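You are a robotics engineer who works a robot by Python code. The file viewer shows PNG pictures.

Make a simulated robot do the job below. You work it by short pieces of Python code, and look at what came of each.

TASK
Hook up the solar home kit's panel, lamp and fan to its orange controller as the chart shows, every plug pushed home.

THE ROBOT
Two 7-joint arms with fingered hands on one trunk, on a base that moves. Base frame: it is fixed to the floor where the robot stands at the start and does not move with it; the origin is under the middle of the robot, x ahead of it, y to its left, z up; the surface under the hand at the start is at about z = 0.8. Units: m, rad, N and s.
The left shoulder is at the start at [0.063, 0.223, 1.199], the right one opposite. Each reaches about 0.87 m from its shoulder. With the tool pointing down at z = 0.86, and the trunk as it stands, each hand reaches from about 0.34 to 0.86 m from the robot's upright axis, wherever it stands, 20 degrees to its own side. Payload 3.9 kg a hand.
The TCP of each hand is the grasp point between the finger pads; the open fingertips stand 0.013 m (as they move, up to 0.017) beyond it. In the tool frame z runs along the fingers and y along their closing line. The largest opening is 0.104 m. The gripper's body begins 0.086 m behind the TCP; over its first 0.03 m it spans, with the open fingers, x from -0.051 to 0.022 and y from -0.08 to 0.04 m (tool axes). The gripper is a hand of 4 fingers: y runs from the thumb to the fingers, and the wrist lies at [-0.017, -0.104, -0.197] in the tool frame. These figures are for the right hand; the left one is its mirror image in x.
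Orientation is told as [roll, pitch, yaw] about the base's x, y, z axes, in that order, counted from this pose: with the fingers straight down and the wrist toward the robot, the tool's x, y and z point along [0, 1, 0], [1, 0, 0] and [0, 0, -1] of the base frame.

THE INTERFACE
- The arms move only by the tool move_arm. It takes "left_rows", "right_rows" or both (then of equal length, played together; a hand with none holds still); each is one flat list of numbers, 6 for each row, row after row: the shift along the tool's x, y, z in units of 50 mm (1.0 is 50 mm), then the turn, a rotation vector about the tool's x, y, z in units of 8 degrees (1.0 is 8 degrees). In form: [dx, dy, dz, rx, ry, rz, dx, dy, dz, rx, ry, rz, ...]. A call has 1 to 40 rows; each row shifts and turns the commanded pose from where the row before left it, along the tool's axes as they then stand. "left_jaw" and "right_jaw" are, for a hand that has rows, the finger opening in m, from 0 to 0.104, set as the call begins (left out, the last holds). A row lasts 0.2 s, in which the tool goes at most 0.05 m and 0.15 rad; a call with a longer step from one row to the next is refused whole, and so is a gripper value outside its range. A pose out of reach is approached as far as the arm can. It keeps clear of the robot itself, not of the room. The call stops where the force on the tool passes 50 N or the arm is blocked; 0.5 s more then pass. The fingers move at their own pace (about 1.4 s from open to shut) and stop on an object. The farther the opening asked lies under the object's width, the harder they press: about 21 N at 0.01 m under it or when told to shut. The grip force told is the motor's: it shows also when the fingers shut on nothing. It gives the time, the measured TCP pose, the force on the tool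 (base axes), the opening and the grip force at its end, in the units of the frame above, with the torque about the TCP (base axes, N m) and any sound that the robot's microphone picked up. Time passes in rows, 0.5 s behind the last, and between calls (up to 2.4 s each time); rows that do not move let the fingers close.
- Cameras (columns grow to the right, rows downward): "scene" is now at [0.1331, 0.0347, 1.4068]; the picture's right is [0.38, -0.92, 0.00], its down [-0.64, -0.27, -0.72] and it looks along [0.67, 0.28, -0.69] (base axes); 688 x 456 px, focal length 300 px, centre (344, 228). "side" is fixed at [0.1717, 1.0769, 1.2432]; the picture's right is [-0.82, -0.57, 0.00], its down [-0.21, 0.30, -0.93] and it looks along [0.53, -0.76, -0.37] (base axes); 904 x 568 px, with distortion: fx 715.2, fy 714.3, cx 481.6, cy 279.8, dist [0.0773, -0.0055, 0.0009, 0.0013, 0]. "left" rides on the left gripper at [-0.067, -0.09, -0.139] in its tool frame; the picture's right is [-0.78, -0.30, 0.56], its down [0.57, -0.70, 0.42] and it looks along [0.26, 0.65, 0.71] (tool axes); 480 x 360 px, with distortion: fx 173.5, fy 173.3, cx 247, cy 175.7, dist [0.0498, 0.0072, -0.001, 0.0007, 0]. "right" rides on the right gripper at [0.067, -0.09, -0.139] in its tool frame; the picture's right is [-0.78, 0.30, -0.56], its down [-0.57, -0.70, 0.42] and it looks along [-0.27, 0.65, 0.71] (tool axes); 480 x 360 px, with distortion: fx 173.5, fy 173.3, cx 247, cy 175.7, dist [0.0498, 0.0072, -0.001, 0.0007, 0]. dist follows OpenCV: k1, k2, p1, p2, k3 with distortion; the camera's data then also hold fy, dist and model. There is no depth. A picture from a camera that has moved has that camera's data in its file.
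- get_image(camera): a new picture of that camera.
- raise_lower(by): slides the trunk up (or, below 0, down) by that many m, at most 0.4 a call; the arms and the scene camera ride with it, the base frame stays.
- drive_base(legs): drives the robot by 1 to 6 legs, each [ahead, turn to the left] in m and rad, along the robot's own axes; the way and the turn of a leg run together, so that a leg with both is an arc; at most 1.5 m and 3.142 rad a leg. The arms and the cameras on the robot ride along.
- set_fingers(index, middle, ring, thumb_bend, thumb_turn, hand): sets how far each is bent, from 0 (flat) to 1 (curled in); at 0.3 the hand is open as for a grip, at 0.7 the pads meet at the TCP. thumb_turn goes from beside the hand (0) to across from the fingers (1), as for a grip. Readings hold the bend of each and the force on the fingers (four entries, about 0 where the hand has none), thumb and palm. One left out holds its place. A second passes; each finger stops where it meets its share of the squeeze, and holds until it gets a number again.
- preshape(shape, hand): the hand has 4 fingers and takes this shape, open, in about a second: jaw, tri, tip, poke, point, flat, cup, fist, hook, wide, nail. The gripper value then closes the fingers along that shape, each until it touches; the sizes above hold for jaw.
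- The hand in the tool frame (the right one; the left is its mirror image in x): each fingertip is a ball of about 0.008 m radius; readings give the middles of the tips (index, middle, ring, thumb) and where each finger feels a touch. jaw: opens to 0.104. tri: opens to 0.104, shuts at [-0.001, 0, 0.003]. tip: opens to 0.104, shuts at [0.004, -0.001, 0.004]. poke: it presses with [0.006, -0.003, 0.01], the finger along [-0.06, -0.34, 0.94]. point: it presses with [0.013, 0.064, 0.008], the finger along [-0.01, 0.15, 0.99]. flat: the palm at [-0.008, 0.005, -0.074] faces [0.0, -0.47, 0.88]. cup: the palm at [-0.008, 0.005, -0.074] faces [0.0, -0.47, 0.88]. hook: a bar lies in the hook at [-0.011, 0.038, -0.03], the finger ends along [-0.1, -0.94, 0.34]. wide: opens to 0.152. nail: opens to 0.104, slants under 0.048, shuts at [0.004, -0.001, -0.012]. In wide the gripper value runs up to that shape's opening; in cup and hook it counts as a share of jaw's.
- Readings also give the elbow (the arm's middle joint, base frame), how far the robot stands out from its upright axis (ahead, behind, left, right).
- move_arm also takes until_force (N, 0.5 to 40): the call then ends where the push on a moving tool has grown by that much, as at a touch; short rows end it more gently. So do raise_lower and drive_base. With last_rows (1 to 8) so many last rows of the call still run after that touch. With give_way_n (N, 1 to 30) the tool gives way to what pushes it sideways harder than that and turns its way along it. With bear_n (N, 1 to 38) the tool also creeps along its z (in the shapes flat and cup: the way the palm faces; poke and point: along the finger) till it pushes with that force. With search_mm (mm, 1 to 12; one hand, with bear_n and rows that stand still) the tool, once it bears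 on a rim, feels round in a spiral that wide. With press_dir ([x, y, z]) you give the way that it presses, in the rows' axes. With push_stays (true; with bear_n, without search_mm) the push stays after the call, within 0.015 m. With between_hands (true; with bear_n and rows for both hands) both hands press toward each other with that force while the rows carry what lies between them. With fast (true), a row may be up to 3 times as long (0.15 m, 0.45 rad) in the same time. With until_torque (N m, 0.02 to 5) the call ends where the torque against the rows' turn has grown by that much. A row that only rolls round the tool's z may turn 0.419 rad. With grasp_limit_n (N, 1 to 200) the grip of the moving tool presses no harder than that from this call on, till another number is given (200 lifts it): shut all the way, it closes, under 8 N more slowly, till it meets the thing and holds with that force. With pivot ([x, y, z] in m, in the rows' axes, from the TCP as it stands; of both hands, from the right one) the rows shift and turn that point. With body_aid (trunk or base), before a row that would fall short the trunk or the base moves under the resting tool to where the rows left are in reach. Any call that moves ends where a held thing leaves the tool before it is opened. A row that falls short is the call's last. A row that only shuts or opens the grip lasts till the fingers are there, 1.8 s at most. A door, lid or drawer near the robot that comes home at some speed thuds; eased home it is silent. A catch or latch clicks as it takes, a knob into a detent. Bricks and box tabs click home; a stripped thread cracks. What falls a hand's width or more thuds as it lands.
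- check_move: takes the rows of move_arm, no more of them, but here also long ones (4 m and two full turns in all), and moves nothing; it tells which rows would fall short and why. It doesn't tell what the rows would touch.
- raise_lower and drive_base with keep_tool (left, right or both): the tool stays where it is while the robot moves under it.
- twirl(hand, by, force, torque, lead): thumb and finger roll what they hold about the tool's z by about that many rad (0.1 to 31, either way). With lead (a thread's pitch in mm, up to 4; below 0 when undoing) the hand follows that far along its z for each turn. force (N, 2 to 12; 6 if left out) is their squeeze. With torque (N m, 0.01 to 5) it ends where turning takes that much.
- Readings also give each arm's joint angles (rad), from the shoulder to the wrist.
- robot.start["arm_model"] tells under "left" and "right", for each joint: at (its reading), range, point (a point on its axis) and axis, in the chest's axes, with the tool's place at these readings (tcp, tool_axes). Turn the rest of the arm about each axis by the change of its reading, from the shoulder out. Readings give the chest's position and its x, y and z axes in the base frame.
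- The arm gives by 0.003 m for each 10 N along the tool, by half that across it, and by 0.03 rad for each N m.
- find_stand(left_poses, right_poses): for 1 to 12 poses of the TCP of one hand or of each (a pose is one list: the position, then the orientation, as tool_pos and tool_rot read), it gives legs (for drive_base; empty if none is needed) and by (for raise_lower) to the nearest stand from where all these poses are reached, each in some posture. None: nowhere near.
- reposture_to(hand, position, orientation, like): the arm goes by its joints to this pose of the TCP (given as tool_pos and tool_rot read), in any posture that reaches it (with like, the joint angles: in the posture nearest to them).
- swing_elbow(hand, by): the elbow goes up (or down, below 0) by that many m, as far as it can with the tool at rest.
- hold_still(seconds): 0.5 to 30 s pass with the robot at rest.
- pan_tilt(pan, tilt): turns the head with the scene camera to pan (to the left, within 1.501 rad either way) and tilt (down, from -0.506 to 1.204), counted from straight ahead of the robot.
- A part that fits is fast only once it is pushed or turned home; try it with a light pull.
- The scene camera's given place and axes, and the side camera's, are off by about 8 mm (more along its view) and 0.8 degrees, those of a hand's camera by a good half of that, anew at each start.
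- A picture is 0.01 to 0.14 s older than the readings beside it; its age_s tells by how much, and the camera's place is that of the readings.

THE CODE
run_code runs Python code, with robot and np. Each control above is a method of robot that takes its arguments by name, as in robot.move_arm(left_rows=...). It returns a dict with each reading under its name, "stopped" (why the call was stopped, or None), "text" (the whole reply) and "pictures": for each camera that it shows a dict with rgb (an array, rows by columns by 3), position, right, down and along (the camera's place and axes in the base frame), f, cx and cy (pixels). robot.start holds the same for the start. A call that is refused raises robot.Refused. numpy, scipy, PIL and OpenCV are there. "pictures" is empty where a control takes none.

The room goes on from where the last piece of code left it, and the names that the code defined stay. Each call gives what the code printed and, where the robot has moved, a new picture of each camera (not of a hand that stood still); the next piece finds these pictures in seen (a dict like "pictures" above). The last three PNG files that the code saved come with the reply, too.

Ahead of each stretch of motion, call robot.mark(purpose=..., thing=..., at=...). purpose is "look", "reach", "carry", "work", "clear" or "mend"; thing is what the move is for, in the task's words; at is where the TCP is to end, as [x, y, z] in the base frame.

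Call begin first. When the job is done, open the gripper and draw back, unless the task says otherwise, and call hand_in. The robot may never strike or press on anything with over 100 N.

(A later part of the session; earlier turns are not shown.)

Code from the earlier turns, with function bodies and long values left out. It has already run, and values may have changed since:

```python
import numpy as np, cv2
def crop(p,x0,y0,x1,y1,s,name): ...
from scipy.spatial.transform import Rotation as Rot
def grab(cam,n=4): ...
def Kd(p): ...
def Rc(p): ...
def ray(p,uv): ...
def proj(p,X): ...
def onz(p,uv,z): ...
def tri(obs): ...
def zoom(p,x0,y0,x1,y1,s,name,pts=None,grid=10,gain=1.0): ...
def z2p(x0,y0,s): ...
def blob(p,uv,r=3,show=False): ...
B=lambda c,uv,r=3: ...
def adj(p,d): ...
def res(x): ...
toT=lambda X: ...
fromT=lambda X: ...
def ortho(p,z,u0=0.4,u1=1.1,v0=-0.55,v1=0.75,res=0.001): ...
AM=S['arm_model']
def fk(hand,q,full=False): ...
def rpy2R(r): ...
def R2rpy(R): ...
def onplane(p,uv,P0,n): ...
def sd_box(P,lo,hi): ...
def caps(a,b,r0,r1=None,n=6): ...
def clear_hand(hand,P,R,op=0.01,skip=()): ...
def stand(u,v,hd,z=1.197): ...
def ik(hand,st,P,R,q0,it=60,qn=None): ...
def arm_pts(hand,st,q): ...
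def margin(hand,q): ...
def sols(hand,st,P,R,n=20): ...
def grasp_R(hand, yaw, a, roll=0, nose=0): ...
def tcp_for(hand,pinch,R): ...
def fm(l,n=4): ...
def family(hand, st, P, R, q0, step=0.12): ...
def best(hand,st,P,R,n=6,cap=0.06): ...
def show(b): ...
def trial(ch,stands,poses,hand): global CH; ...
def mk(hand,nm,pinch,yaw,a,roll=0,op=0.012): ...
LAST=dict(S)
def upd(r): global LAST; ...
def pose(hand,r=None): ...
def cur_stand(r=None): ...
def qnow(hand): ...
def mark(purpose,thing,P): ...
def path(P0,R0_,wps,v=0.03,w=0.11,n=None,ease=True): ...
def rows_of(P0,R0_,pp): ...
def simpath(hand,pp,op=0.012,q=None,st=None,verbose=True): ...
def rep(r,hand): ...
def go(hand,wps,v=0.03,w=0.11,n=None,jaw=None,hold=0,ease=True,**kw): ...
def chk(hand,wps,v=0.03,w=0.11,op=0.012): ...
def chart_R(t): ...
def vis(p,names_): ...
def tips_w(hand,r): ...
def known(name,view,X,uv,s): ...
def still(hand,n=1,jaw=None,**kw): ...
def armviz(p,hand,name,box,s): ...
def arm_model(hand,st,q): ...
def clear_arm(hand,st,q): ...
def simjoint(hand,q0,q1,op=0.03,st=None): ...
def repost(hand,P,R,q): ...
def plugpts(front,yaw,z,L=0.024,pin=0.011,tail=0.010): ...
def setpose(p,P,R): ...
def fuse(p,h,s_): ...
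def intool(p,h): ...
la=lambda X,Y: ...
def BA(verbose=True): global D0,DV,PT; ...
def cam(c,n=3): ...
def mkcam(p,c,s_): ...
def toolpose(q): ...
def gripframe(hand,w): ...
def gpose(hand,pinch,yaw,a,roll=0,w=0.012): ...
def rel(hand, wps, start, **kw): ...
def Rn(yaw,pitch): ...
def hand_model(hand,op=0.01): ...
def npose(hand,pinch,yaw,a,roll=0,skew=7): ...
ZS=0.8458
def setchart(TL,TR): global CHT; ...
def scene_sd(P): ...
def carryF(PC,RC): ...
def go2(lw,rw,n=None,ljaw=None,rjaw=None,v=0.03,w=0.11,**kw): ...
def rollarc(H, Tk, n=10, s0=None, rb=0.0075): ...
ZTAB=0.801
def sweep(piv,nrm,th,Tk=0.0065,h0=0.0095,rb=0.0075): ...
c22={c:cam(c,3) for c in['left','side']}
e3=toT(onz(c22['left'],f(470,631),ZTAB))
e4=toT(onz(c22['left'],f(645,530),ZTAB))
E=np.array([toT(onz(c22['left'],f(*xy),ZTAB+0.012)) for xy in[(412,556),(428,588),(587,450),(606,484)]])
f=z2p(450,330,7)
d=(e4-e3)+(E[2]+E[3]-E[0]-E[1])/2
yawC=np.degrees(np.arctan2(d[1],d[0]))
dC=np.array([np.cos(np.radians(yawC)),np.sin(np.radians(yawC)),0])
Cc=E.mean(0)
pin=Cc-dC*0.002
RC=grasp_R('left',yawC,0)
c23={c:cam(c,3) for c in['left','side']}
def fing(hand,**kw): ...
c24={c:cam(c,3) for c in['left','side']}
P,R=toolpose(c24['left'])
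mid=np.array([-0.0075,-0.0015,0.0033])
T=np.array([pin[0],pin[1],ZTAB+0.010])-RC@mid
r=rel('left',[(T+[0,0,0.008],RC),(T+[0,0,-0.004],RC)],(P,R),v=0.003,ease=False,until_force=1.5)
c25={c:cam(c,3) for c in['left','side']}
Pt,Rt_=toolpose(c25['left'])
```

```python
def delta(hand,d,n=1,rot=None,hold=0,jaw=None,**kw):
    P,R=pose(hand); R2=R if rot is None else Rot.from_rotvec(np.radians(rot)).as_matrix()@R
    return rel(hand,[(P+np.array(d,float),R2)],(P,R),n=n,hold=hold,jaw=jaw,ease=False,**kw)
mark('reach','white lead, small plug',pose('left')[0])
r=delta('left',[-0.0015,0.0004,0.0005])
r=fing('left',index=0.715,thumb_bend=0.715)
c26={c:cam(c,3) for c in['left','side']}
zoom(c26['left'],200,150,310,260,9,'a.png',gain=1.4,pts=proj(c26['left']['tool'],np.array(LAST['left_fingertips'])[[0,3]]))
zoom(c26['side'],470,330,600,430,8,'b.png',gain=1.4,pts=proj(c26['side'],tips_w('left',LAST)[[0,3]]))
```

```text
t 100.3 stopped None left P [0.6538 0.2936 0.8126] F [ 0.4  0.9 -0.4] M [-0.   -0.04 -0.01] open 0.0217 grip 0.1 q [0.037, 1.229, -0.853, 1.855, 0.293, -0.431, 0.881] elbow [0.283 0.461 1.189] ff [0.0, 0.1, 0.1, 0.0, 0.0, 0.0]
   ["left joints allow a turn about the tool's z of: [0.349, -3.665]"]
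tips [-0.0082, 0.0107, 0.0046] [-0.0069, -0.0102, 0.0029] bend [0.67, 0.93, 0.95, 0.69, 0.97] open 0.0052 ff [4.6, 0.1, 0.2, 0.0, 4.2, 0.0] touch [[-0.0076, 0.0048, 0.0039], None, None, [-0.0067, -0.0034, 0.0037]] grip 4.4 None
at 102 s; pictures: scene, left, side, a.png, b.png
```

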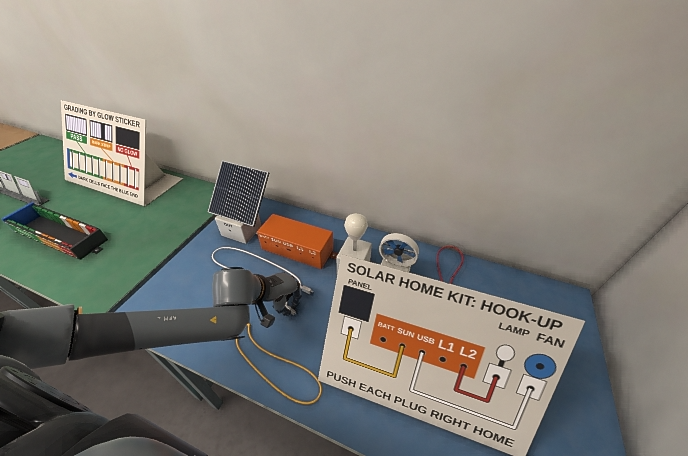

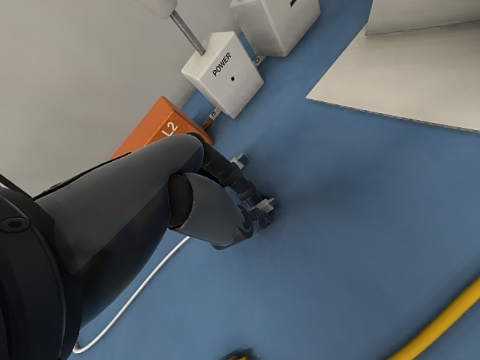

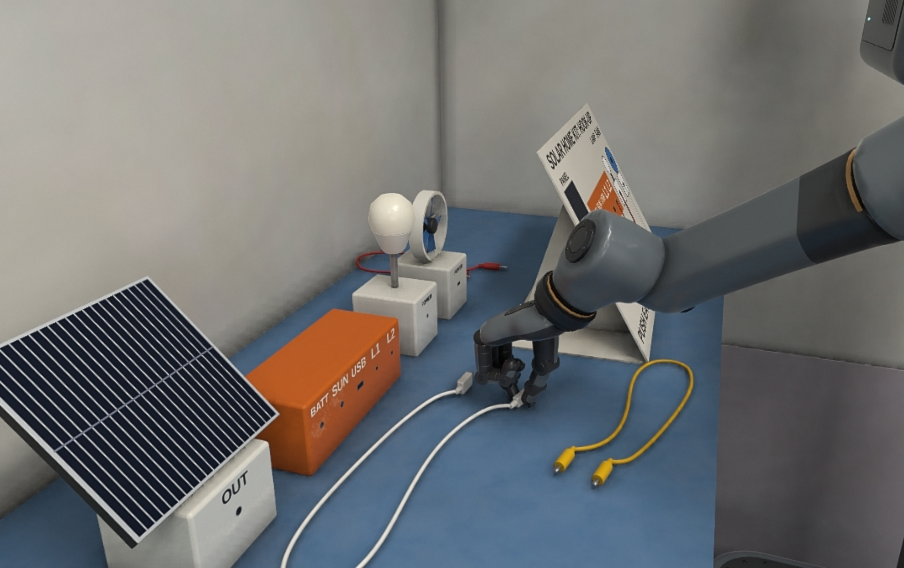

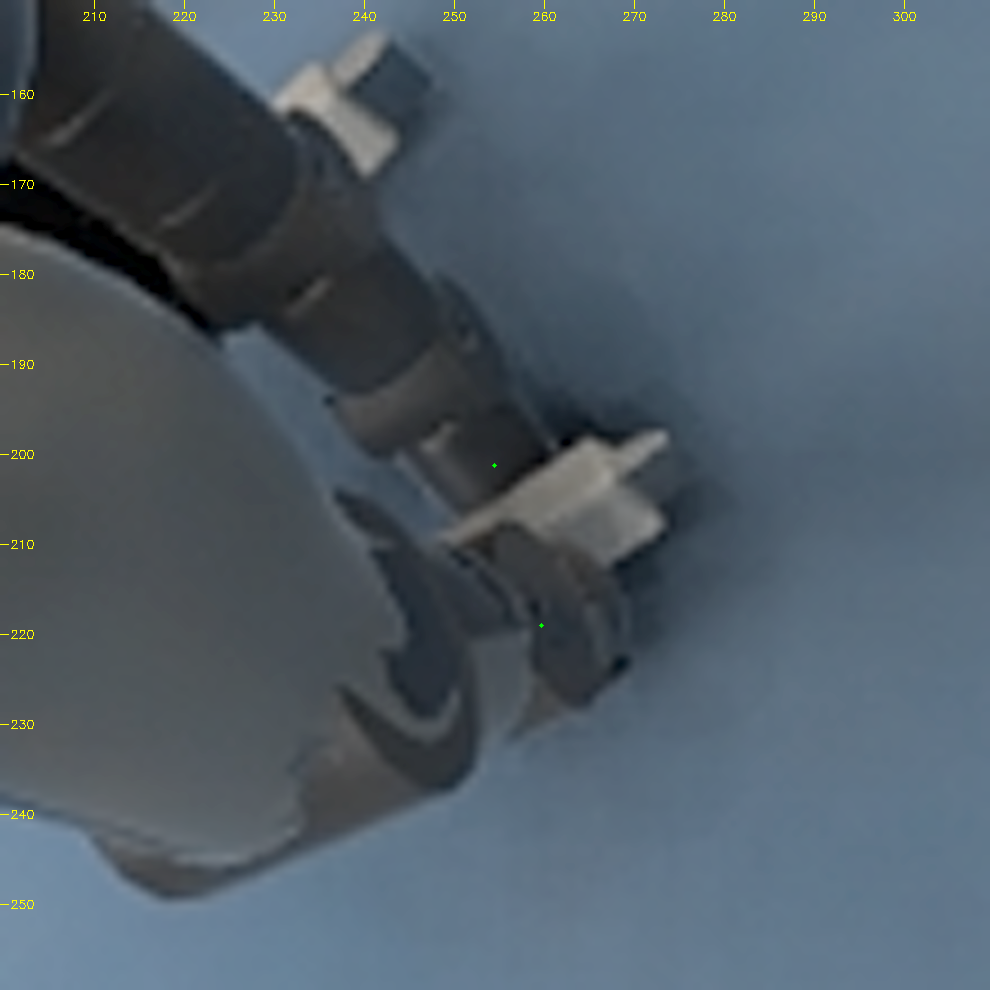

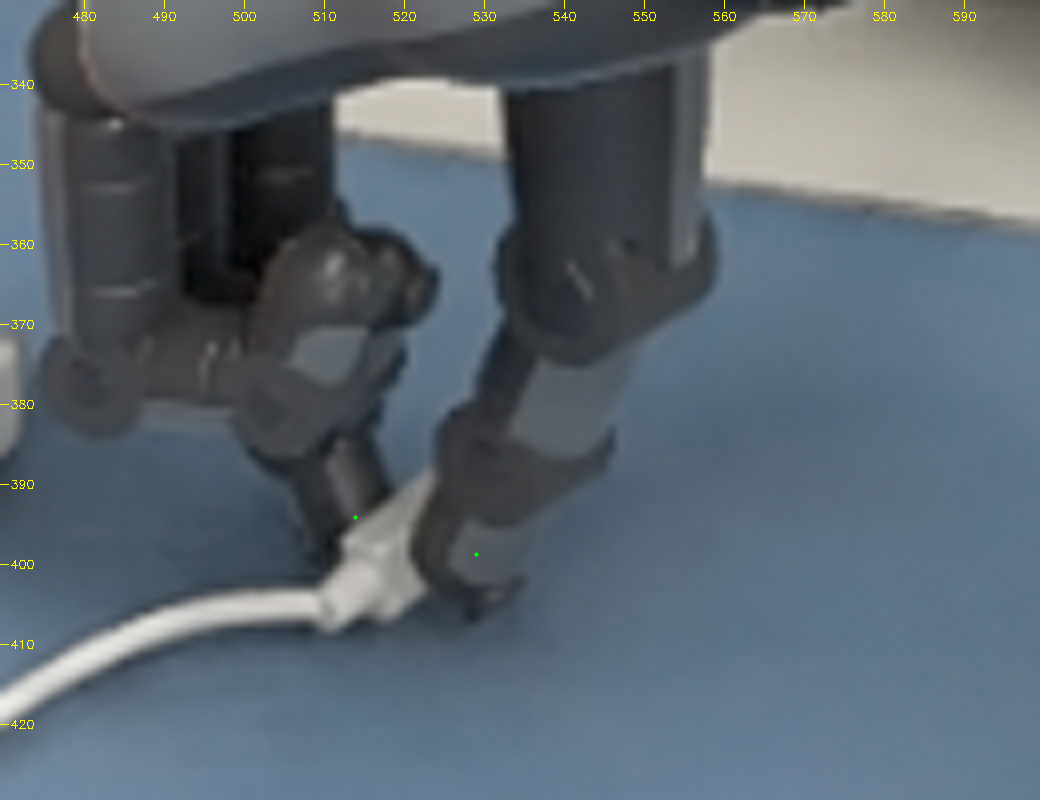

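```python
hand_nail=hand_model
def hand_tip(hand,op=0.007):
    h=op/2+0.007
    parts={'index':np.vstack([caps([0.012,0.024,-0.074],[0.010,0.021+h*0.55,-0.034],0.012,0.010),caps([0.010,0.021+h*0.55,-0.034],[0.009,0.010+h,-0.011],0.010,0.009),caps([0.009,0.010+h,-0.011],[0.0078,h,0.004],0.009,0.008)]),
     'thumb':np.vstack([caps([0.002,-0.032,-0.095],[0.004,-0.026-h*0.5,-0.052],0.017,0.013),caps([0.004,-0.026-h*0.5,-0.052],[0.006,-0.008-h,-0.018],0.013,0.011),caps([0.006,-0.008-h,-0.018],[0.007,-h,0.003],0.011,0.009)]),
     'curl':np.vstack([caps([-0.012,0.03,-0.08],[-0.012,0.024,-0.036],0.012,0.010),caps([-0.039,0.026,-0.081],[-0.037,0.022,-0.038],0.012,0.010),caps([-0.012,0.024,-0.036],[-0.012,-0.003,-0.036],0.010),caps([-0.037,0.022,-0.038],[-0.033,-0.004,-0.039],0.010)]),
     'palm':np.vstack([caps([x,0.02,-0.085],[x,-0.045,-0.122],0.015,0.018) for x in(0.007,-0.015,-0.035)]),
     'wrist':caps([-0.017,-0.068,-0.145],[-0.017,-0.104,-0.197],0.036,0.039),
     'cam':np.vstack([caps([0.067,-0.09,-0.139],[0.073,-0.105,-0.156],0.013),caps([0.07,-0.095,-0.145],[0.01,-0.07,-0.145],0.008)])}
    if hand=='left':
        for k in parts: parts[k]=parts[k]*[-1,1,1,1]
    return parts
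hand_model=hand_tip
_sd2=scene_sd
def scene_sd(P):
    d=_sd2(P); d['table']=sd_box(P,[0.436,-0.453,0.775],[1.033,2.0,ZTAB]); return d
PIN=np.array([-0.0073,0.0005,0.0038])
def tpose(hand,pinch,yaw,a,roll=0,pin=None):
    R=grasp_R(hand,yaw,a,roll); pin=PIN*([1,1,1] if hand=='left' else [-1,1,1]) if pin is None else pin
    return np.array(pinch)-R@pin,R
P,R=toolpose(c26['left']); pc=P+R@PIN; print(pc)
for a in(18,22,26):
    for roll in(90,86):
        for u in(0.795,0.78): print(a,roll,u,fm(clear_hand('left',*tpose('left',[u,0.066,ZS],0,a,roll),0.007),6))
def toFAN(p0,yaw0,a=23):
    return [tpose('left',p0+[0.01,0,0.04],yaw0+10,a,10),tpose('left',[0.72,0.24,0.88],-40,a,50),tpose('left',[0.755,0.17,0.87],-8,a,82),tpose('left',[0.77,0.10,0.856],0,a,88),tpose('left',[0.775,0.066,ZS+0.002],0,a,88)]
wps=[tpose('left',pc+[0,0,0.001],yawC,34)]+toFAN(pc,yawC)
pp=path(P,R,wps); q=qnow('left')
for p_,r_ in pp:
    q,ok=ik('left',cur_stand(),p_,r_,q); print(ok,np.round(q,2),clear_arm('left',cur_stand(),q),fm(clear_hand('left',p_,r_,0.007),2))
```

```text
[0.653  0.287  0.8107]
18 90 0.795 curl/table 3 curl/foot 5 index/fan 5 thumb/fan 6 index/table 9 palm/foot 9
18 90 0.78 curl/foot 3 curl/table 3 palm/foot 6 index/table 9 palm/table 10 curl/chart 19
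18 86 0.795 index/fan 5 thumb/fan 6 curl/table 9 curl/foot 10 index/table 11 palm/foot 14
18 86 0.78 curl/foot 7 curl/table 9 palm/foot 11 index/table 11 palm/table 15 curl/chart 20
22 90 0.795 curl/table 3 curl/foot 3 index/fan 5 thumb/fan 6 palm/foot 7 index/table 9
22 90 0.78 curl/foot 3 curl/table 3 palm/foot 6 index/table 9 palm/table 10 curl/chart 15
22 86 0.795 index/fan 5 thumb/fan 6 curl/foot 8 curl/table 8 index/table 11 palm/foot 11
22 86 0.78 curl/foot 7 curl/table 8 palm/foot 10 index/table 11 palm/table 15 curl/chart 17
26 90 0.795 curl/foot 3 curl/table 3 index/fan 5 thumb/fan 6 palm/foot 6 index/table 9
26 90 0.78 curl/foot 3 curl/table 3 palm/foot 6 index/table 9 palm/table 10 curl/chart 12
26 86 0.795 index/fan 5 thumb/fan 6 curl/foot 7 curl/table 8 palm/foot 10 index/table 11
26 86 0.78 curl/foot 7 curl/table 8 palm/foot 10 index/table 11 curl/chart 13 palm/table 15
True [ 0.06  1.24 -0.87  1.84  0.35 -0.39  0.87] (0.1381, 'hous/table') thumb/table 1 index/table 2
True [ 0.11  1.28 -0.93  1.83  0.49 -0.3   0.84] (0.1403, 'hous/table') thumb/table 2 index/table 2
True [ 0.23  1.34 -1.08  1.8   0.71 -0.17  0.77] (0.1429, 'hous/table') thumb/table 2 index/table 2
True [ 0.53  1.4  -1.43  1.76  0.98  0.01  0.68] (0.1449, 'hous/table') thumb/table 2 index/table 2
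True [ 0.89  1.36 -1.94  1.68  1.03  0.28  0.85] (0.1334, 'hous/table') thumb/table 2 index/table 2
True [ 0.98  1.3  -2.11  1.57  0.93  0.47  1.06] (0.1186, 'hous/table') thumb/table 4 index/table 5
True [ 1.02  1.32 -2.13  1.6   0.93  0.44  1.12] (0.1279, 'hous/table') index/table 12 thumb/table 12
True [ 1.06  1.39 -2.09  1.71  0.97  0.24  1.1 ] (0.1554, 'hous/table') index/table 24 thumb/table 25
True [ 1.02  1.45 -1.95  1.81  1.01  0.02  1.07] (0.1809, 'hous/table') index/table 35 thumb/table 38
True [ 1.06  1.45 -1.96  1.84  1.06 -0.05  1.13] (0.1758, 'hous/chart') index/table 41 thumb/table 45
True [ 1.15  1.43 -2.04  1.84  1.18 -0.08  1.16] (0.1664, 'hous/chart') index/table 44 thumb/table 49
True [ 1.23  1.4  -2.1   1.83  1.31 -0.11  1.18] (0.1559, 'hous/chart') index/table 46 thumb/table 53
True [ 1.28  1.37 -2.12  1.83  1.46 -0.15  1.17] (0.1447, 'hous/chart') index/table 48 thumb/table 56
True [ 1.3   1.36 -2.1   1.81  1.58 -0.2   1.17] (0.1346, 'hous/chart') index/table 51 curl/table 57
True [ 1.3   1.34 -2.08  1.8   1.67 -0.26  1.2 ] (0.1262, 'hous/chart') index/table 53 curl/table 58
True [ 1.31  1.33 -2.06  1.78  1.75 -0.31  1.24] (0.1189, 'hous/chart') index/table 55 curl/table 59
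True [ 1.31  1.31 -2.03  1.76  1.83 -0.36  1.29] (0.1125, 'hous/chart') index/table 57 curl/table 60
True [ 1.31  1.29 -2.01  1.73  1.89 -0.41  1.34] (0.107, 'hous/chart') index/table 59 index/ctl 61
True [ 1.31  1.28 -1.99  1.71  1.96 -0.46  1.39] (0.1028, 'hous/chart') index/ctl 59 index/table 61
True [ 1.32  1.26 -1.98  1.68  2.01 -0.5   1.45] (0.0985, 'hous/chart') index/ctl 57 palm/ctl 62
True [ 1.27  1.25 -1.92  1.64  2.11 -0.52  1.44] (0.0994, 'hous/chart') index/ctl 55 palm/ctl 59
True [ 1.22  1.23 -1.86  1.6   2.21 -0.53  1.43] (0.1003, 'hous/chart') index/ctl 53 palm/ctl 57
True [ 1.17  1.22 -1.8   1.57  2.3  -0.54  1.42] (0.1011, 'hous/chart') index/ctl 52 curl/table 54
True [ 1.12  1.2  -1.75  1.53  2.38 -0.55  1.42] (0.1019, 'hous/chart') curl/table 50 index/table 52
True [ 1.08  1.18 -1.7   1.5   2.46 -0.55  1.42] (0.1026, 'hous/chart') curl/table 47 index/table 49
True [ 1.03  1.16 -1.64  1.48  2.53 -0.55  1.43] (0.1029, 'hous/chart') curl/table 44 index/table 44
True [ 0.99  1.13 -1.6   1.45  2.6  -0.54  1.44] (0.1, 'hous/chart') index/table 39 curl/table 39
True [ 0.96  1.1  -1.57  1.45  2.64 -0.49  1.46] (0.0866, 'hous/chart') curl/table 32 index/table 33
True [ 0.94  1.05 -1.56  1.45  2.67 -0.42  1.49] (0.0652, 'hous/chart') curl/table 24 curl/foot 25
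True [ 0.93  0.99 -1.54  1.44  2.69 -0.35  1.51] (0.0439, 'hous/chart') curl/foot 14 curl/table 15
True [ 0.95  0.94 -1.57  1.42  2.68 -0.32  1.53] (0.0274, 'hous/chart') curl/foot 8 curl/table 11
True [ 0.96  0.91 -1.58  1.41  2.68 -0.3   1.55] (0.0186, 'hous/chart') curl/foot 6 curl/table 8
at 102 s; pictures: none, as the robot has not moved
```

```python
import time
print(pose('left'), qnow('left'))
```

```text
(array([0.6542, 0.2934, 0.8131]), array([[ 0.269 ,  0.9631,  0.0042],
       [ 0.9631, -0.269 ,  0.004 ],
       [ 0.005 ,  0.003 , -1.    ]])) [ 0.037  1.229 -0.853  1.855  0.295 -0.431  0.881]
at 102 s; pictures: none, as the robot has not moved
```

```python
from PIL import Image
S=cam('scene'); D=cam('side'); L=cam('left')
Image.fromarray(S['rgb'].astype(np.uint8)).resize((1376,912),Image.LANCZOS).save('s.png')
Image.fromarray(D['rgb'].astype(np.uint8)).resize((1356,852),Image.LANCZOS).save('d.png')
Image.fromarray(L['rgb'].astype(np.uint8)).resize((1200,900),Image.LANCZOS).save('l.png')
```

```text
at 102 s; pictures: s.png, d.png, l.png
```

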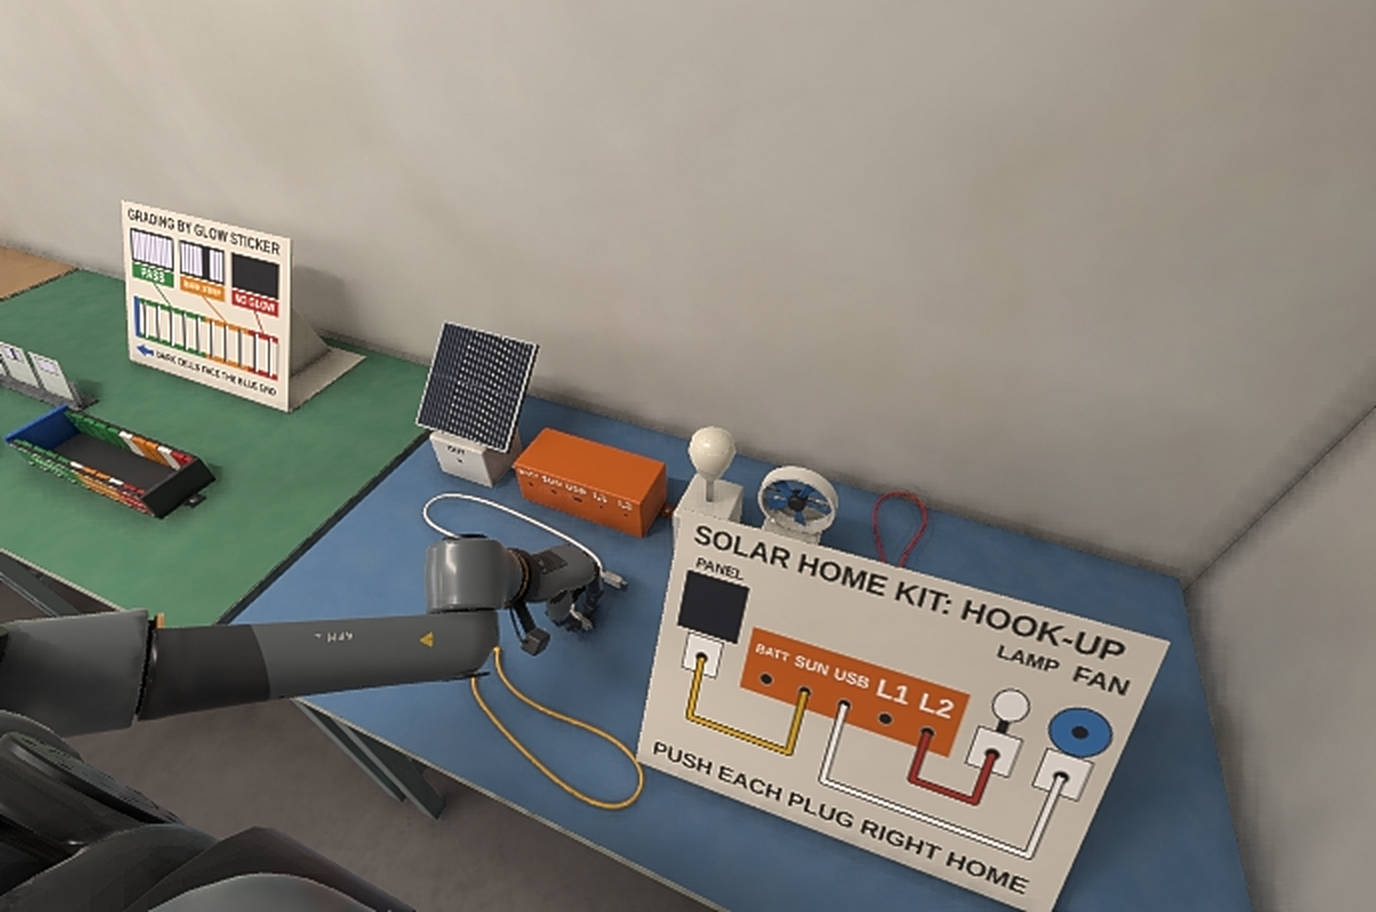

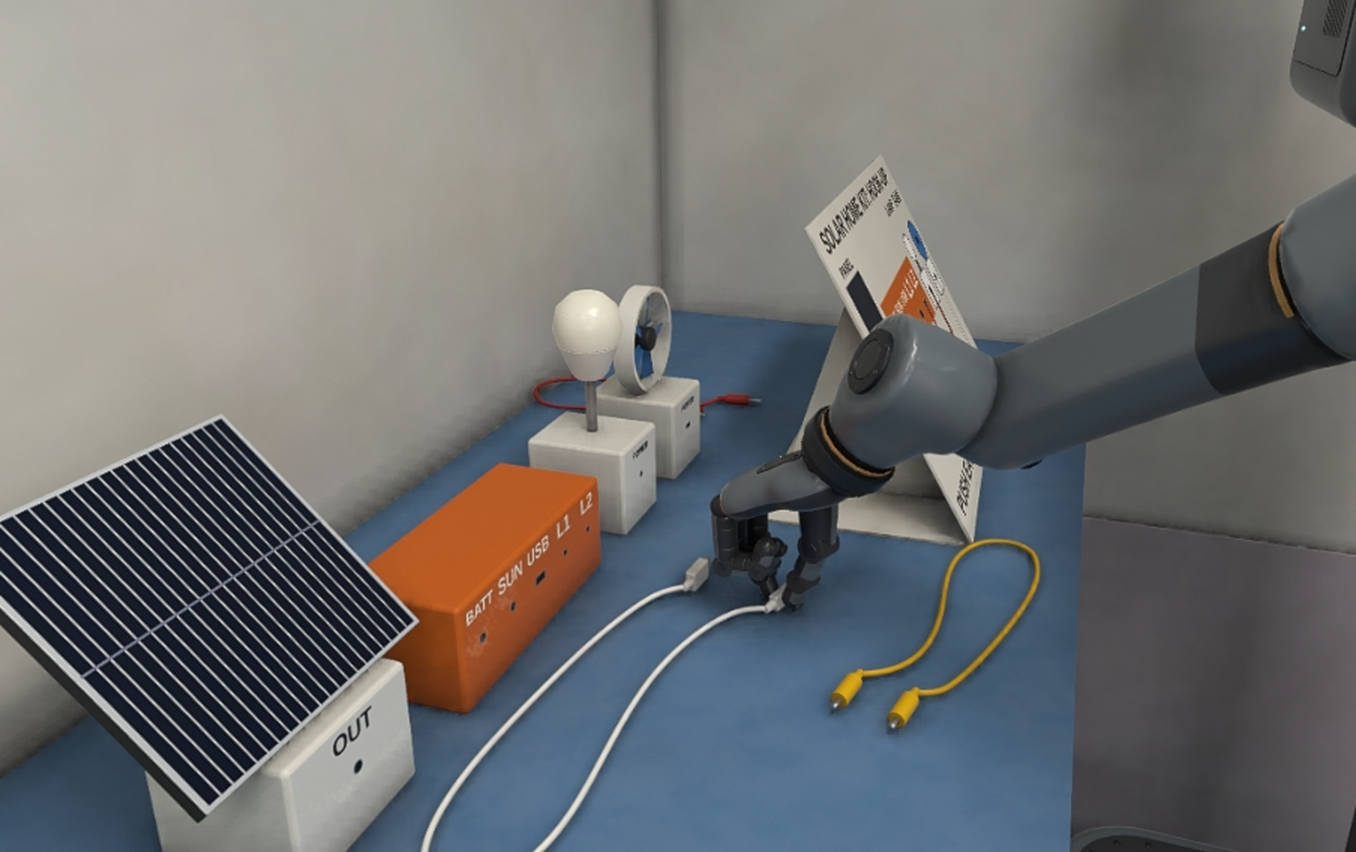

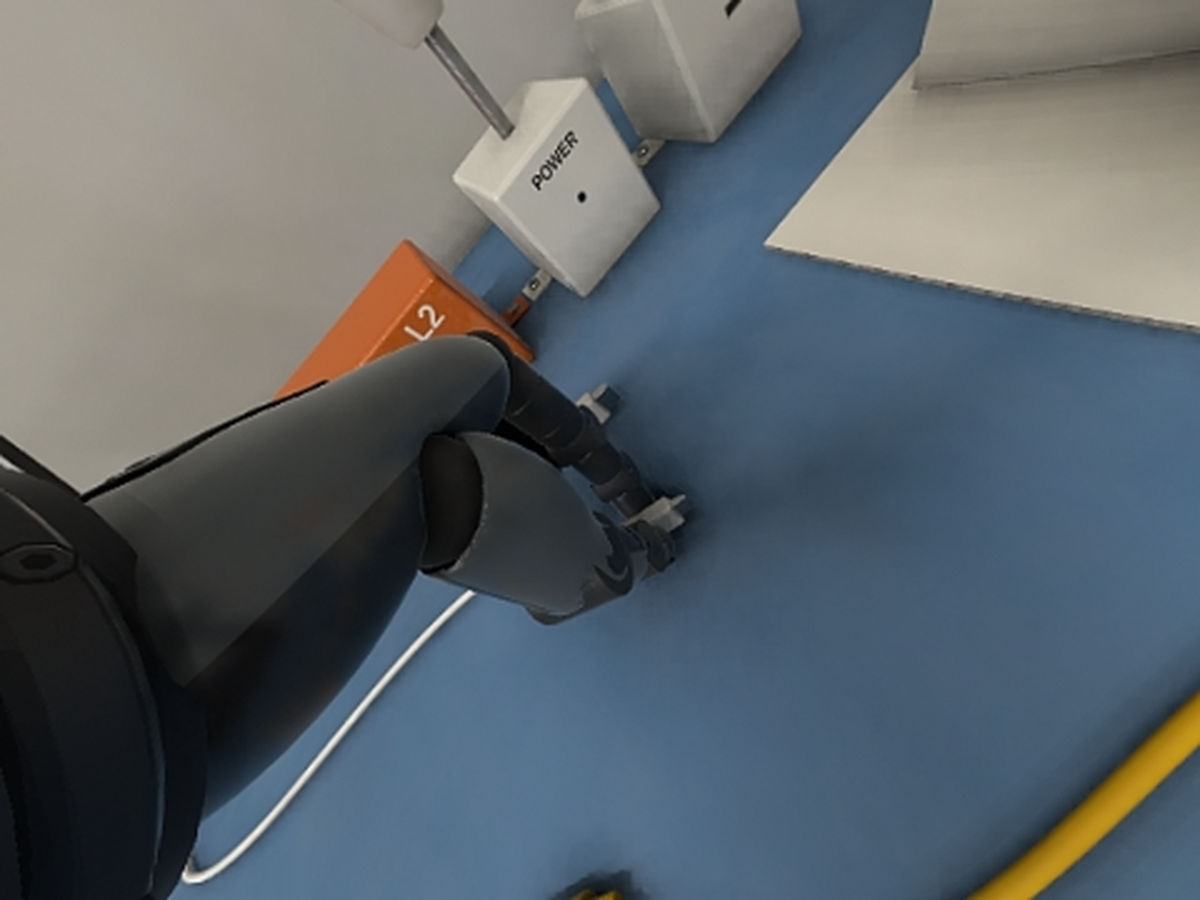

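```python
S=robot.start
import types
used=set()
for k,f in list(globals().items()):
    if isinstance(f,types.FunctionType):
        used|=set(n for n in f.__code__.co_names if n in('S','D','L'))
        if any(n in f.__code__.co_names for n in('D','L')): print('uses',k)
print(used, pc, yawC, PIN, hand_model.__name__)
print({k:LAST[k] for k in LAST if k.startswith('left')})
P1,R1=tpose('left',pc+[0,0,0.001],yawC,34)
print(P1, fm(clear_hand('left',P1,R1,0.007)))
P0,R0_=pose('left')
q1=simpath('left',path(P0,R0_,[(P1,R1)]),0.007)
wps=toFAN(pc,yawC)
pp=path(P1,R1,wps)
q=q1
st=cur_stand()
for i,(P,R) in enumerate(pp):
    q,ok=ik('left',st,P,R,q)
    print(i,ok,np.round(q,2),clear_arm('left',st,q),fm(clear_hand('left',P,R,0.007),2),np.round(arm_pts('left',st,q)[3],2))
```

```text
{'S'} [0.653  0.287  0.8107] -105.4774372525043 [-0.0073  0.0005  0.0038] hand_tip
{'left_tool_pos': [0.5419, 0.4695, 0.8131], 'left_tool_rot': [0.005, -0.003, 0.02], 'left_contact_force': [0.7, 1.4, 1.8], 'left_moment': [-0.01, -0.02, -0.02], 'left_opening': 0.0052, 'left_gripper_force': 4.4, 'left_shape': 'fingers', 'left_bend': [0.67, 0.93, 0.95, 0.69, 0.97], 'left_finger forces': [4.6, 0.1, 0.2, 0.0, 4.2, 0.0], 'left_fingertips': [[-0.0082, 0.0107, 0.0046], [0.0115, -0.0036, -0.0456], [0.0297, -0.0062, -0.0543], [-0.0069, -0.0102, 0.0029]], 'left_joint angles': [0.037, 1.229, -0.853, 1.855, 0.295, -0.431, 0.881], 'left_elbow': [0.1378, 0.5224, 1.1892], "left joints allow a turn about the tool's z of": [0.349, -3.665], 'left_mean force': [-0.25, -0.02, 0.87], 'left_touch': [[-0.0076, 0.0048, 0.0039], None, None, [-0.0067, -0.0034, 0.0037]]}
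[0.6547 0.295  0.8108] thumb/table 2 index/table 3 curl/table 11 palm/table 46
left rows 8 fail 0 arm (0.1088, 'hous/table', 7) hand (0.00014062904811974232, 'thumb', 'table', 0) margin 0.45 q [ 0.96  1.28 -2.12  1.51  0.89  0.54  1.14] elbow [0.414 0.443 1.27 ]
0 True [ 0.99  1.31 -2.11  1.56  0.9   0.47  1.14] (0.1204, 'hous/table') thumb/table 9 index/table 9 [0.41 0.45 1.28]
1 True [ 1.02  1.36 -2.09  1.66  0.92  0.33  1.13] (0.1414, 'hous/table') index/table 18 thumb/table 19 [0.41 0.45 1.29]
2 True [ 1.04  1.42 -2.02  1.76  0.96  0.14  1.11] (0.1675, 'hous/table') index/table 29 thumb/table 32 [0.4  0.46 1.31]
3 True [ 1.02  1.46 -1.93  1.83  0.98 -0.03  1.13] (0.1814, 'hous/chart') index/table 38 thumb/table 42 [0.39 0.46 1.31]
4 True [ 1.12  1.44 -2.02  1.84  1.08 -0.05  1.18] (0.1736, 'hous/chart') index/table 43 thumb/table 47 [0.4  0.45 1.32]
5 True [ 1.21  1.41 -2.1   1.83  1.2  -0.07  1.21] (0.164, 'hous/chart') index/table 45 thumb/table 51 [0.41 0.45 1.33]
6 True [ 1.29  1.38 -2.16  1.83  1.35 -0.1   1.21] (0.1531, 'hous/chart') index/table 47 thumb/table 54 [0.42 0.44 1.34]
7 True [ 1.34  1.35 -2.18  1.82  1.52 -0.14  1.18] (0.1411, 'hous/chart') index/table 49 curl/table 57 [0.43 0.43 1.34]
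8 True [ 1.35  1.33 -2.16  1.81  1.65 -0.2   1.17] (0.131, 'hous/chart') index/table 51 curl/table 57 [0.44 0.43 1.34]
9 True [ 1.35  1.32 -2.12  1.79  1.74 -0.25  1.2 ] (0.1229, 'hous/chart') index/table 53 curl/table 58 [0.44 0.43 1.34]
10 True [ 1.35  1.31 -2.1   1.77  1.82 -0.31  1.24] (0.116, 'hous/chart') index/table 56 curl/table 59 [0.44 0.43 1.34]
11 True [ 1.35  1.29 -2.07  1.74  1.88 -0.36  1.28] (0.11, 'hous/chart') index/table 58 curl/table 61 [0.45 0.42 1.34]
12 True [ 1.35  1.28 -2.05  1.72  1.95 -0.41  1.33] (0.1051, 'hous/chart') index/table 60 index/ctl 60 [0.45 0.42 1.34]
13 True [ 1.35  1.26 -2.03  1.7   2.01 -0.45  1.39] (0.1013, 'hous/chart') index/ctl 58 index/table 61 [0.46 0.42 1.34]
14 True [ 1.34  1.24 -2.01  1.67  2.07 -0.49  1.44] (0.0978, 'hous/chart') index/ctl 56 palm/ctl 61 [0.46 0.42 1.33]
15 True [ 1.29  1.23 -1.94  1.63  2.17 -0.51  1.42] (0.0996, 'hous/chart') index/ctl 54 palm/ctl 59 [0.46 0.42 1.32]
16 True [ 1.24  1.22 -1.88  1.59  2.26 -0.53  1.4 ] (0.1005, 'hous/chart') index/ctl 53 palm/ctl 57 [0.46 0.42 1.31]
17 True [ 1.19  1.21 -1.82  1.56  2.35 -0.54  1.4 ] (0.1014, 'hous/chart') index/ctl 52 curl/table 53 [0.46 0.42 1.3 ]
18 True [ 1.14  1.19 -1.77  1.52  2.42 -0.54  1.4 ] (0.1024, 'hous/chart') curl/table 50 index/table 52 [0.46 0.42 1.29]
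19 True [ 1.09  1.17 -1.72  1.49  2.5  -0.55  1.4 ] (0.1031, 'hous/chart') curl/table 46 index/table 48 [0.46 0.42 1.28]
20 True [ 1.04  1.15 -1.66  1.47  2.57 -0.55  1.41] (0.1035, 'hous/chart') index/table 44 curl/table 44 [0.46 0.41 1.27]
21 True [ 1.    1.13 -1.62  1.44  2.63 -0.53  1.42] (0.1003, 'hous/chart') index/table 39 curl/table 39 [0.45 0.41 1.26]
22 True [ 0.97  1.09 -1.59  1.44  2.67 -0.49  1.44] (0.0863, 'hous/chart') curl/table 31 index/table 33 [0.46 0.41 1.25]
23 True [ 0.96  1.04 -1.58  1.44  2.7  -0.41  1.47] (0.0652, 'hous/chart') curl/table 23 curl/foot 24 [0.46 0.4  1.24]
24 True [ 0.94  0.99 -1.56  1.43  2.73 -0.35  1.48] (0.0446, 'hous/chart') curl/foot 14 curl/table 15 [0.47 0.39 1.23]
25 True [ 0.96  0.94 -1.58  1.42  2.72 -0.32  1.51] (0.0287, 'hous/chart') curl/foot 8 curl/table 11 [0.48 0.38 1.22]
26 True [ 0.97  0.91 -1.59  1.4   2.72 -0.3   1.52] (0.0202, 'hous/chart') curl/foot 6 curl/table 8 [0.48 0.37 1.22]
at 102 s; pictures: none, as the robot has not moved
```

```python
print(np.round(AM['left']['range'],2))
mark('carry','white lead, small plug',tpose('left',[0.775,0.066,ZS],0,23,88)[0])
r=go('left',[(P1,R1)],w=0.1,until_force=8)
print(r['left_touch'],r['left_fingertips'])
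L=cam('left'); D=cam('side'); Sc=cam('scene')
uv=proj(L,fromT(pc)[None])[0]; print(uv)
zoom(L,int(uv[0])-40,int(uv[1])-35,int(uv[0])+40,int(uv[1])+35,12,'l.png',gain=1.5)
uv=proj(D,fromT(pc)[None])[0]; zoom(D,int(uv[0])-50,int(uv[1])-45,int(uv[0])+50,int(uv[1])+35,10,'d.png',gain=1.5)
uv=proj(Sc,fromT(pc)[None])[0]; zoom(Sc,int(uv[0])-30,int(uv[1])-30,int(uv[0])+30,int(uv[1])+25,14,'s.png',gain=1.5);
```

```text
[[-1.15  2.97]
 [-0.4   2.57]
 [-2.57  2.57]
 [ 0.03  2.51]
 [-2.86  2.86]
 [-2.01  2.01]
 [-3.    3.  ]]
t 103.7 stopped None left P [0.6556 0.2949 0.8117] F [ 0.1 -0.1  0.7] M [-0.01  0.02 -0.02] open 0.0013 grip 5.1 q [0.923, 1.299, -2.056, 1.518, 0.819, 0.524, 1.182] elbow [0.407 0.448 1.267] ff [5.9, 0.0, 0.0, 0.0, 5.9, 0.0]
   ['left_touch: [[-0.0075, 0.0053, 0.0049], -, -, [-0.0064, -0.0026, 0.0046]]', "left joints allow a turn about the tool's z of: [1.047, -0.349]"]
[[-0.0075, 0.0053, 0.0049], None, None, [-0.0064, -0.0026, 0.0046]] [[-0.0074, 0.0079, 0.0049], [0.0115, -0.0036, -0.0456], [0.0297, -0.0062, -0.0543], [-0.0081, -0.0085, 0.0027]]
257.120197846383
Traceback (most recent call last):
  File "code74", line 8, in <module>
    zoom(L,int(uv[0])-40,int(uv[1])-35,int(uv[0])+40,int(uv[1])+35,12,'l.png',gain=1.5)
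               ~~^^^
IndexError: invalid index to scalar variable.
at 104 s; pictures: scene, left, side
```

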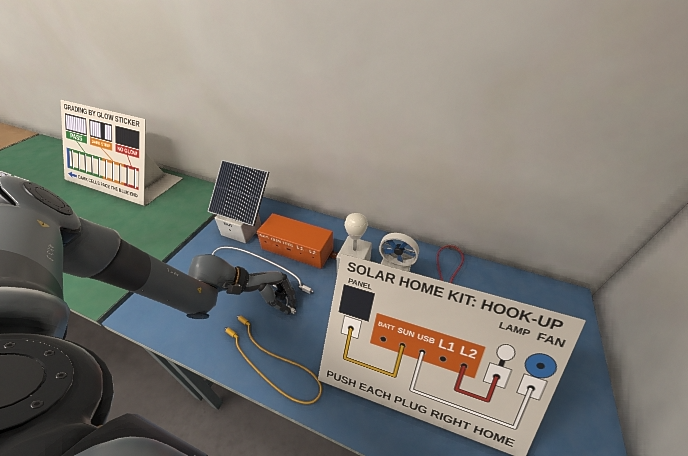

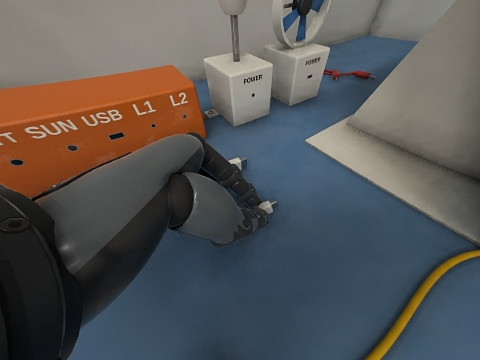

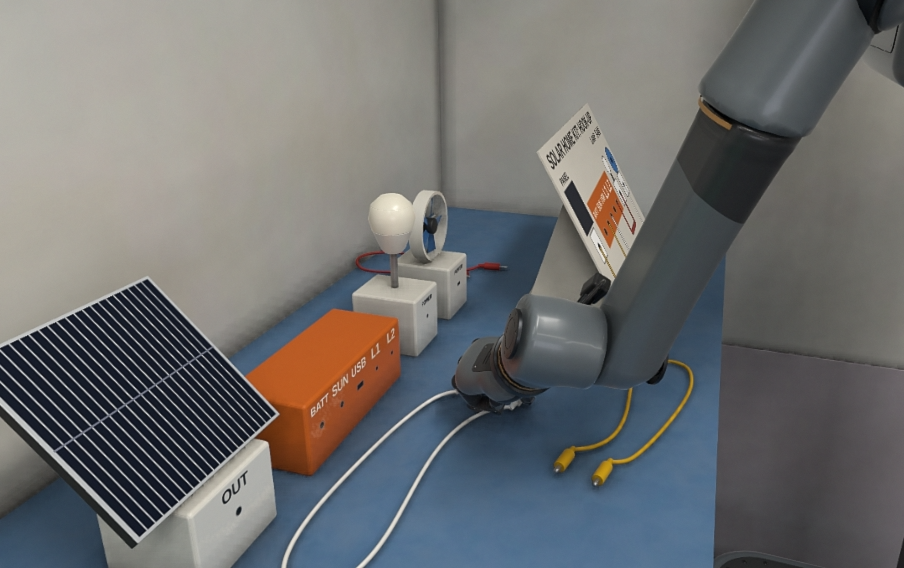

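```python
def zat(p,X,hw,hh,s,name,pts=None,gain=1.5):
    uv=proj(p,fromT(np.array(X,float))); x0=max(0,int(uv[0])-hw); y0=max(0,int(uv[1])-hh)
    if pts is not None: pts=proj(p,fromT(np.array(pts,float)))
    zoom(p,x0,y0,x0+2*hw,y0+2*hh,s,name,pts=pts,gain=gain); print(name,'z2p',(x0,y0,s)); return z2p(x0,y0,s)
L=cam('left',6); D=cam('side'); Sc=cam('scene',6)
zl=zat(L,pc,30,25,16,'l.png'); zd=zat(D,pc,45,35,11,'d.png'); zs=zat(Sc,pc,25,22,18,'s.png')
```

```text
l.png z2p (227, 186, 16)
d.png z2p (475, 360, 11)
s.png z2p (265, 287, 18)
at 104 s; pictures: l.png, d.png, s.png
```

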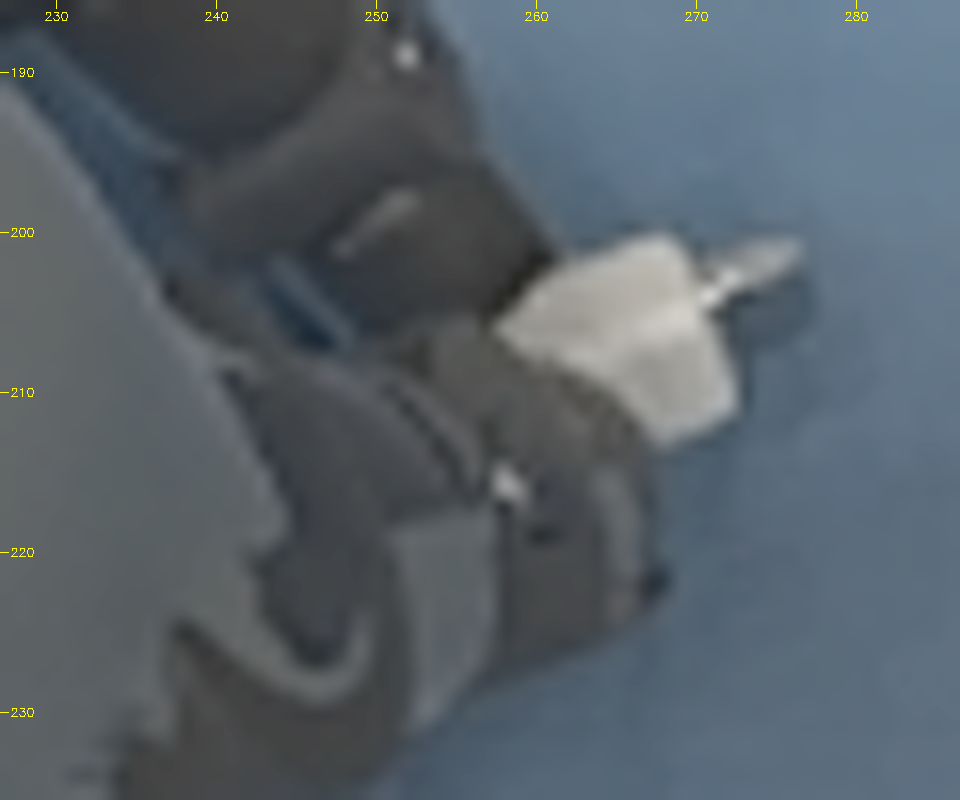

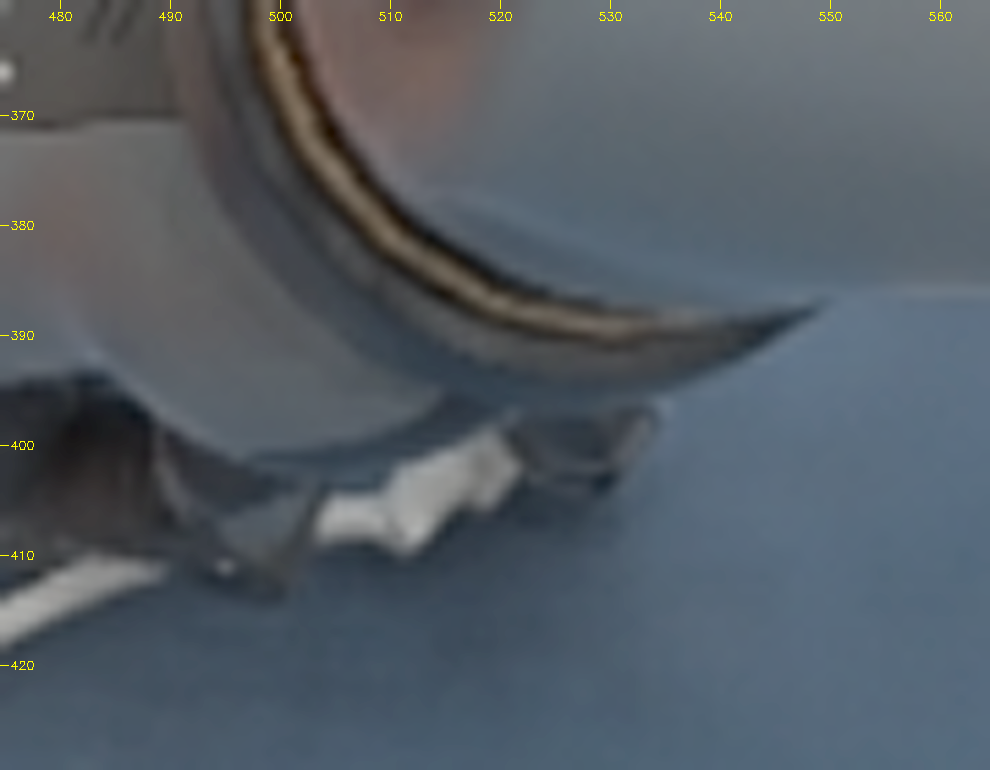

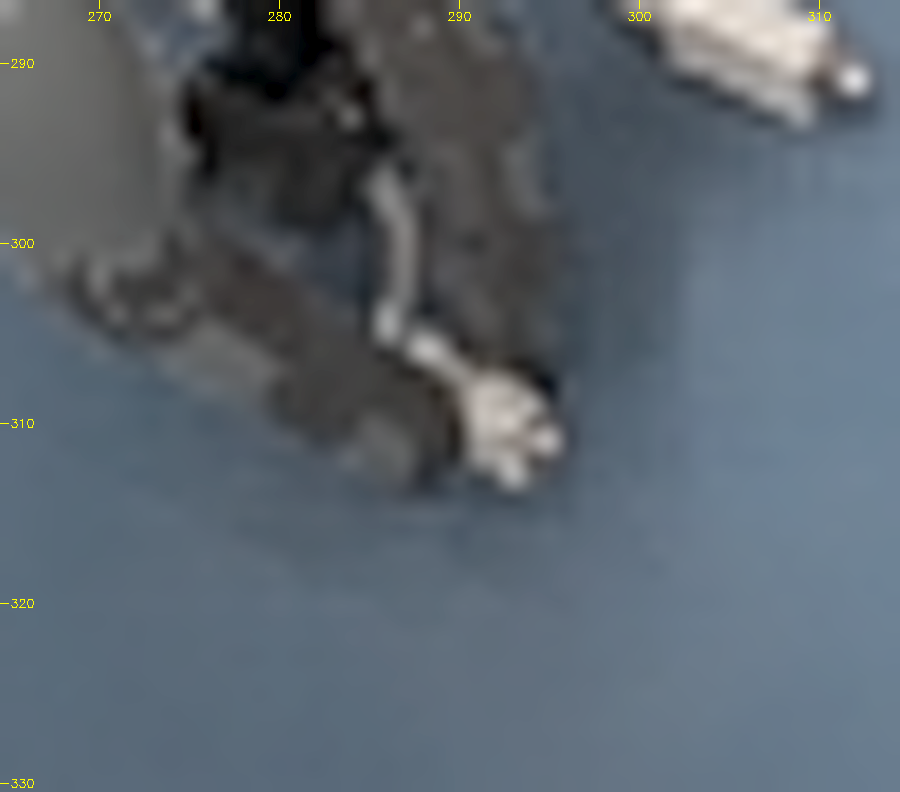

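```python
from scipy.optimize import least_squares
def boxE(x0,x1,hy,hz):
    C=np.array([[x,y,z] for x in(x0,x1) for y in(-hy,hy) for z in(-hz,hz)])
    return [(C[i],C[j]) for i in range(8) for j in range(i+1,8) if (np.abs(C[i]-C[j])>1e-9).sum()==1]
PC_=dict(b=(-0.025,0,0.0037,0.006),m=(0,0.007,0.0012,0.0041))
def draw(p,O,Rp,mod,X,hw,hh,s,name,gain=1.5,extra=None):
    uv=proj(p,fromT(np.array(X,float))); x0=max(0,int(uv[0])-hw); y0=max(0,int(uv[1])-hh)
    im=zoom(p,x0,y0,x0+2*hw,y0+2*hh,s,None,gain=gain)
    for (k,b),col in zip(mod.items(),[(255,0,0),(0,255,0),(255,255,0)]):
        for a_,b_ in boxE(*b):
            e=(proj(p,fromT(np.array([O+Rp@a_,O+Rp@b_])))-[x0,y0]+0.5)*s
            cv2.line(im,tuple(int(t) for t in e[0]),tuple(int(t) for t in e[1]),col,1,cv2.LINE_AA)
    if extra is not None:
        for e in (np.atleast_2d(proj(p,fromT(np.array(extra))))-[x0,y0]+0.5)*s: cv2.circle(im,(int(e[0]),int(e[1])),3,(0,255,255),-1)
    Image.fromarray(im).save(name); print(name,'z2p',(x0,y0,s)); return z2p(x0,y0,s)
P,R=pose('left')
def plugpose(x):
    Rp=Rot.from_euler('ZYX',np.radians([x[3],-x[4],x[5]])).as_matrix(); return x[:3]/1000,Rp
hy,hz=0.0037,0.006
obs=[(L,[0,hy,hz],zl(668,235)),(L,[0,-hy,hz],zl(700,305)),(L,[0,-hy,-hz],zl(738,410)),(L,[0.007,0,0.0041],zl(797,248)),(L,[0.007,0,-0.0041],zl(800,325)),(L,[-0.011,hy,hz],zl(530,288)),(Sc,[0.007,0,0.003],zs(545,438)),(Sc,[0,-hy,-hz],zs(515,482))]
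tc=np.array([t for t in r['left_touch'] if t]); mid=P+R@tc.mean(0)
def res(x):
    O,Rp=plugpose(x); o=[]
    for i,(p,X,uv) in enumerate(obs):
        e=proj(p,fromT(O+Rp@np.array(X)))-np.array(uv)
        if i==5: e=e*0.3
        o+=list(e)
    o.append((Rp[:,1]@(mid-O))/0.001)
    return np.array(o)
f=least_squares(res,np.r_[(pc+[-0.004,-0.013,0])*1000,yawC,15,0]); print(f.x,np.round(f.fun,1))
O,Rp=plugpose(f.x); print('pinch in plug',Rp.T@(mid-O),'plug in tool',R.T@(O-P),R.T@Rp)
draw(L,O,Rp,PC_,pc,30,25,16,'l.png',extra=P+tc@R.T); draw(D,O,Rp,PC_,pc,45,35,11,'d.png'); draw(Sc,O,Rp,PC_,pc,25,22,18,'s.png');
```

```text
[ 649.7101  273.728   815.3547 -110.4211   12.5697   -3.6896] [-0.3 -1.  -0.   0.6 -0.5  0.5 -0.1 -0.   0.8 -0.3 -0.7 -0.2  0.6  0.6  0.1  0.1  0.2]
pinch in plug [-0.0141  0.0002 -0.0006] plug in tool [-0.0202 -0.      0.0094] [[-0.9256 -0.0492 -0.3752]
 [-0.0848  0.9933  0.0789]
 [ 0.3688  0.1048 -0.9236]]
l.png z2p (227, 186, 16)
d.png z2p (475, 360, 11)
s.png z2p (265, 287, 18)
at 104 s; pictures: l.png, d.png, s.png
```

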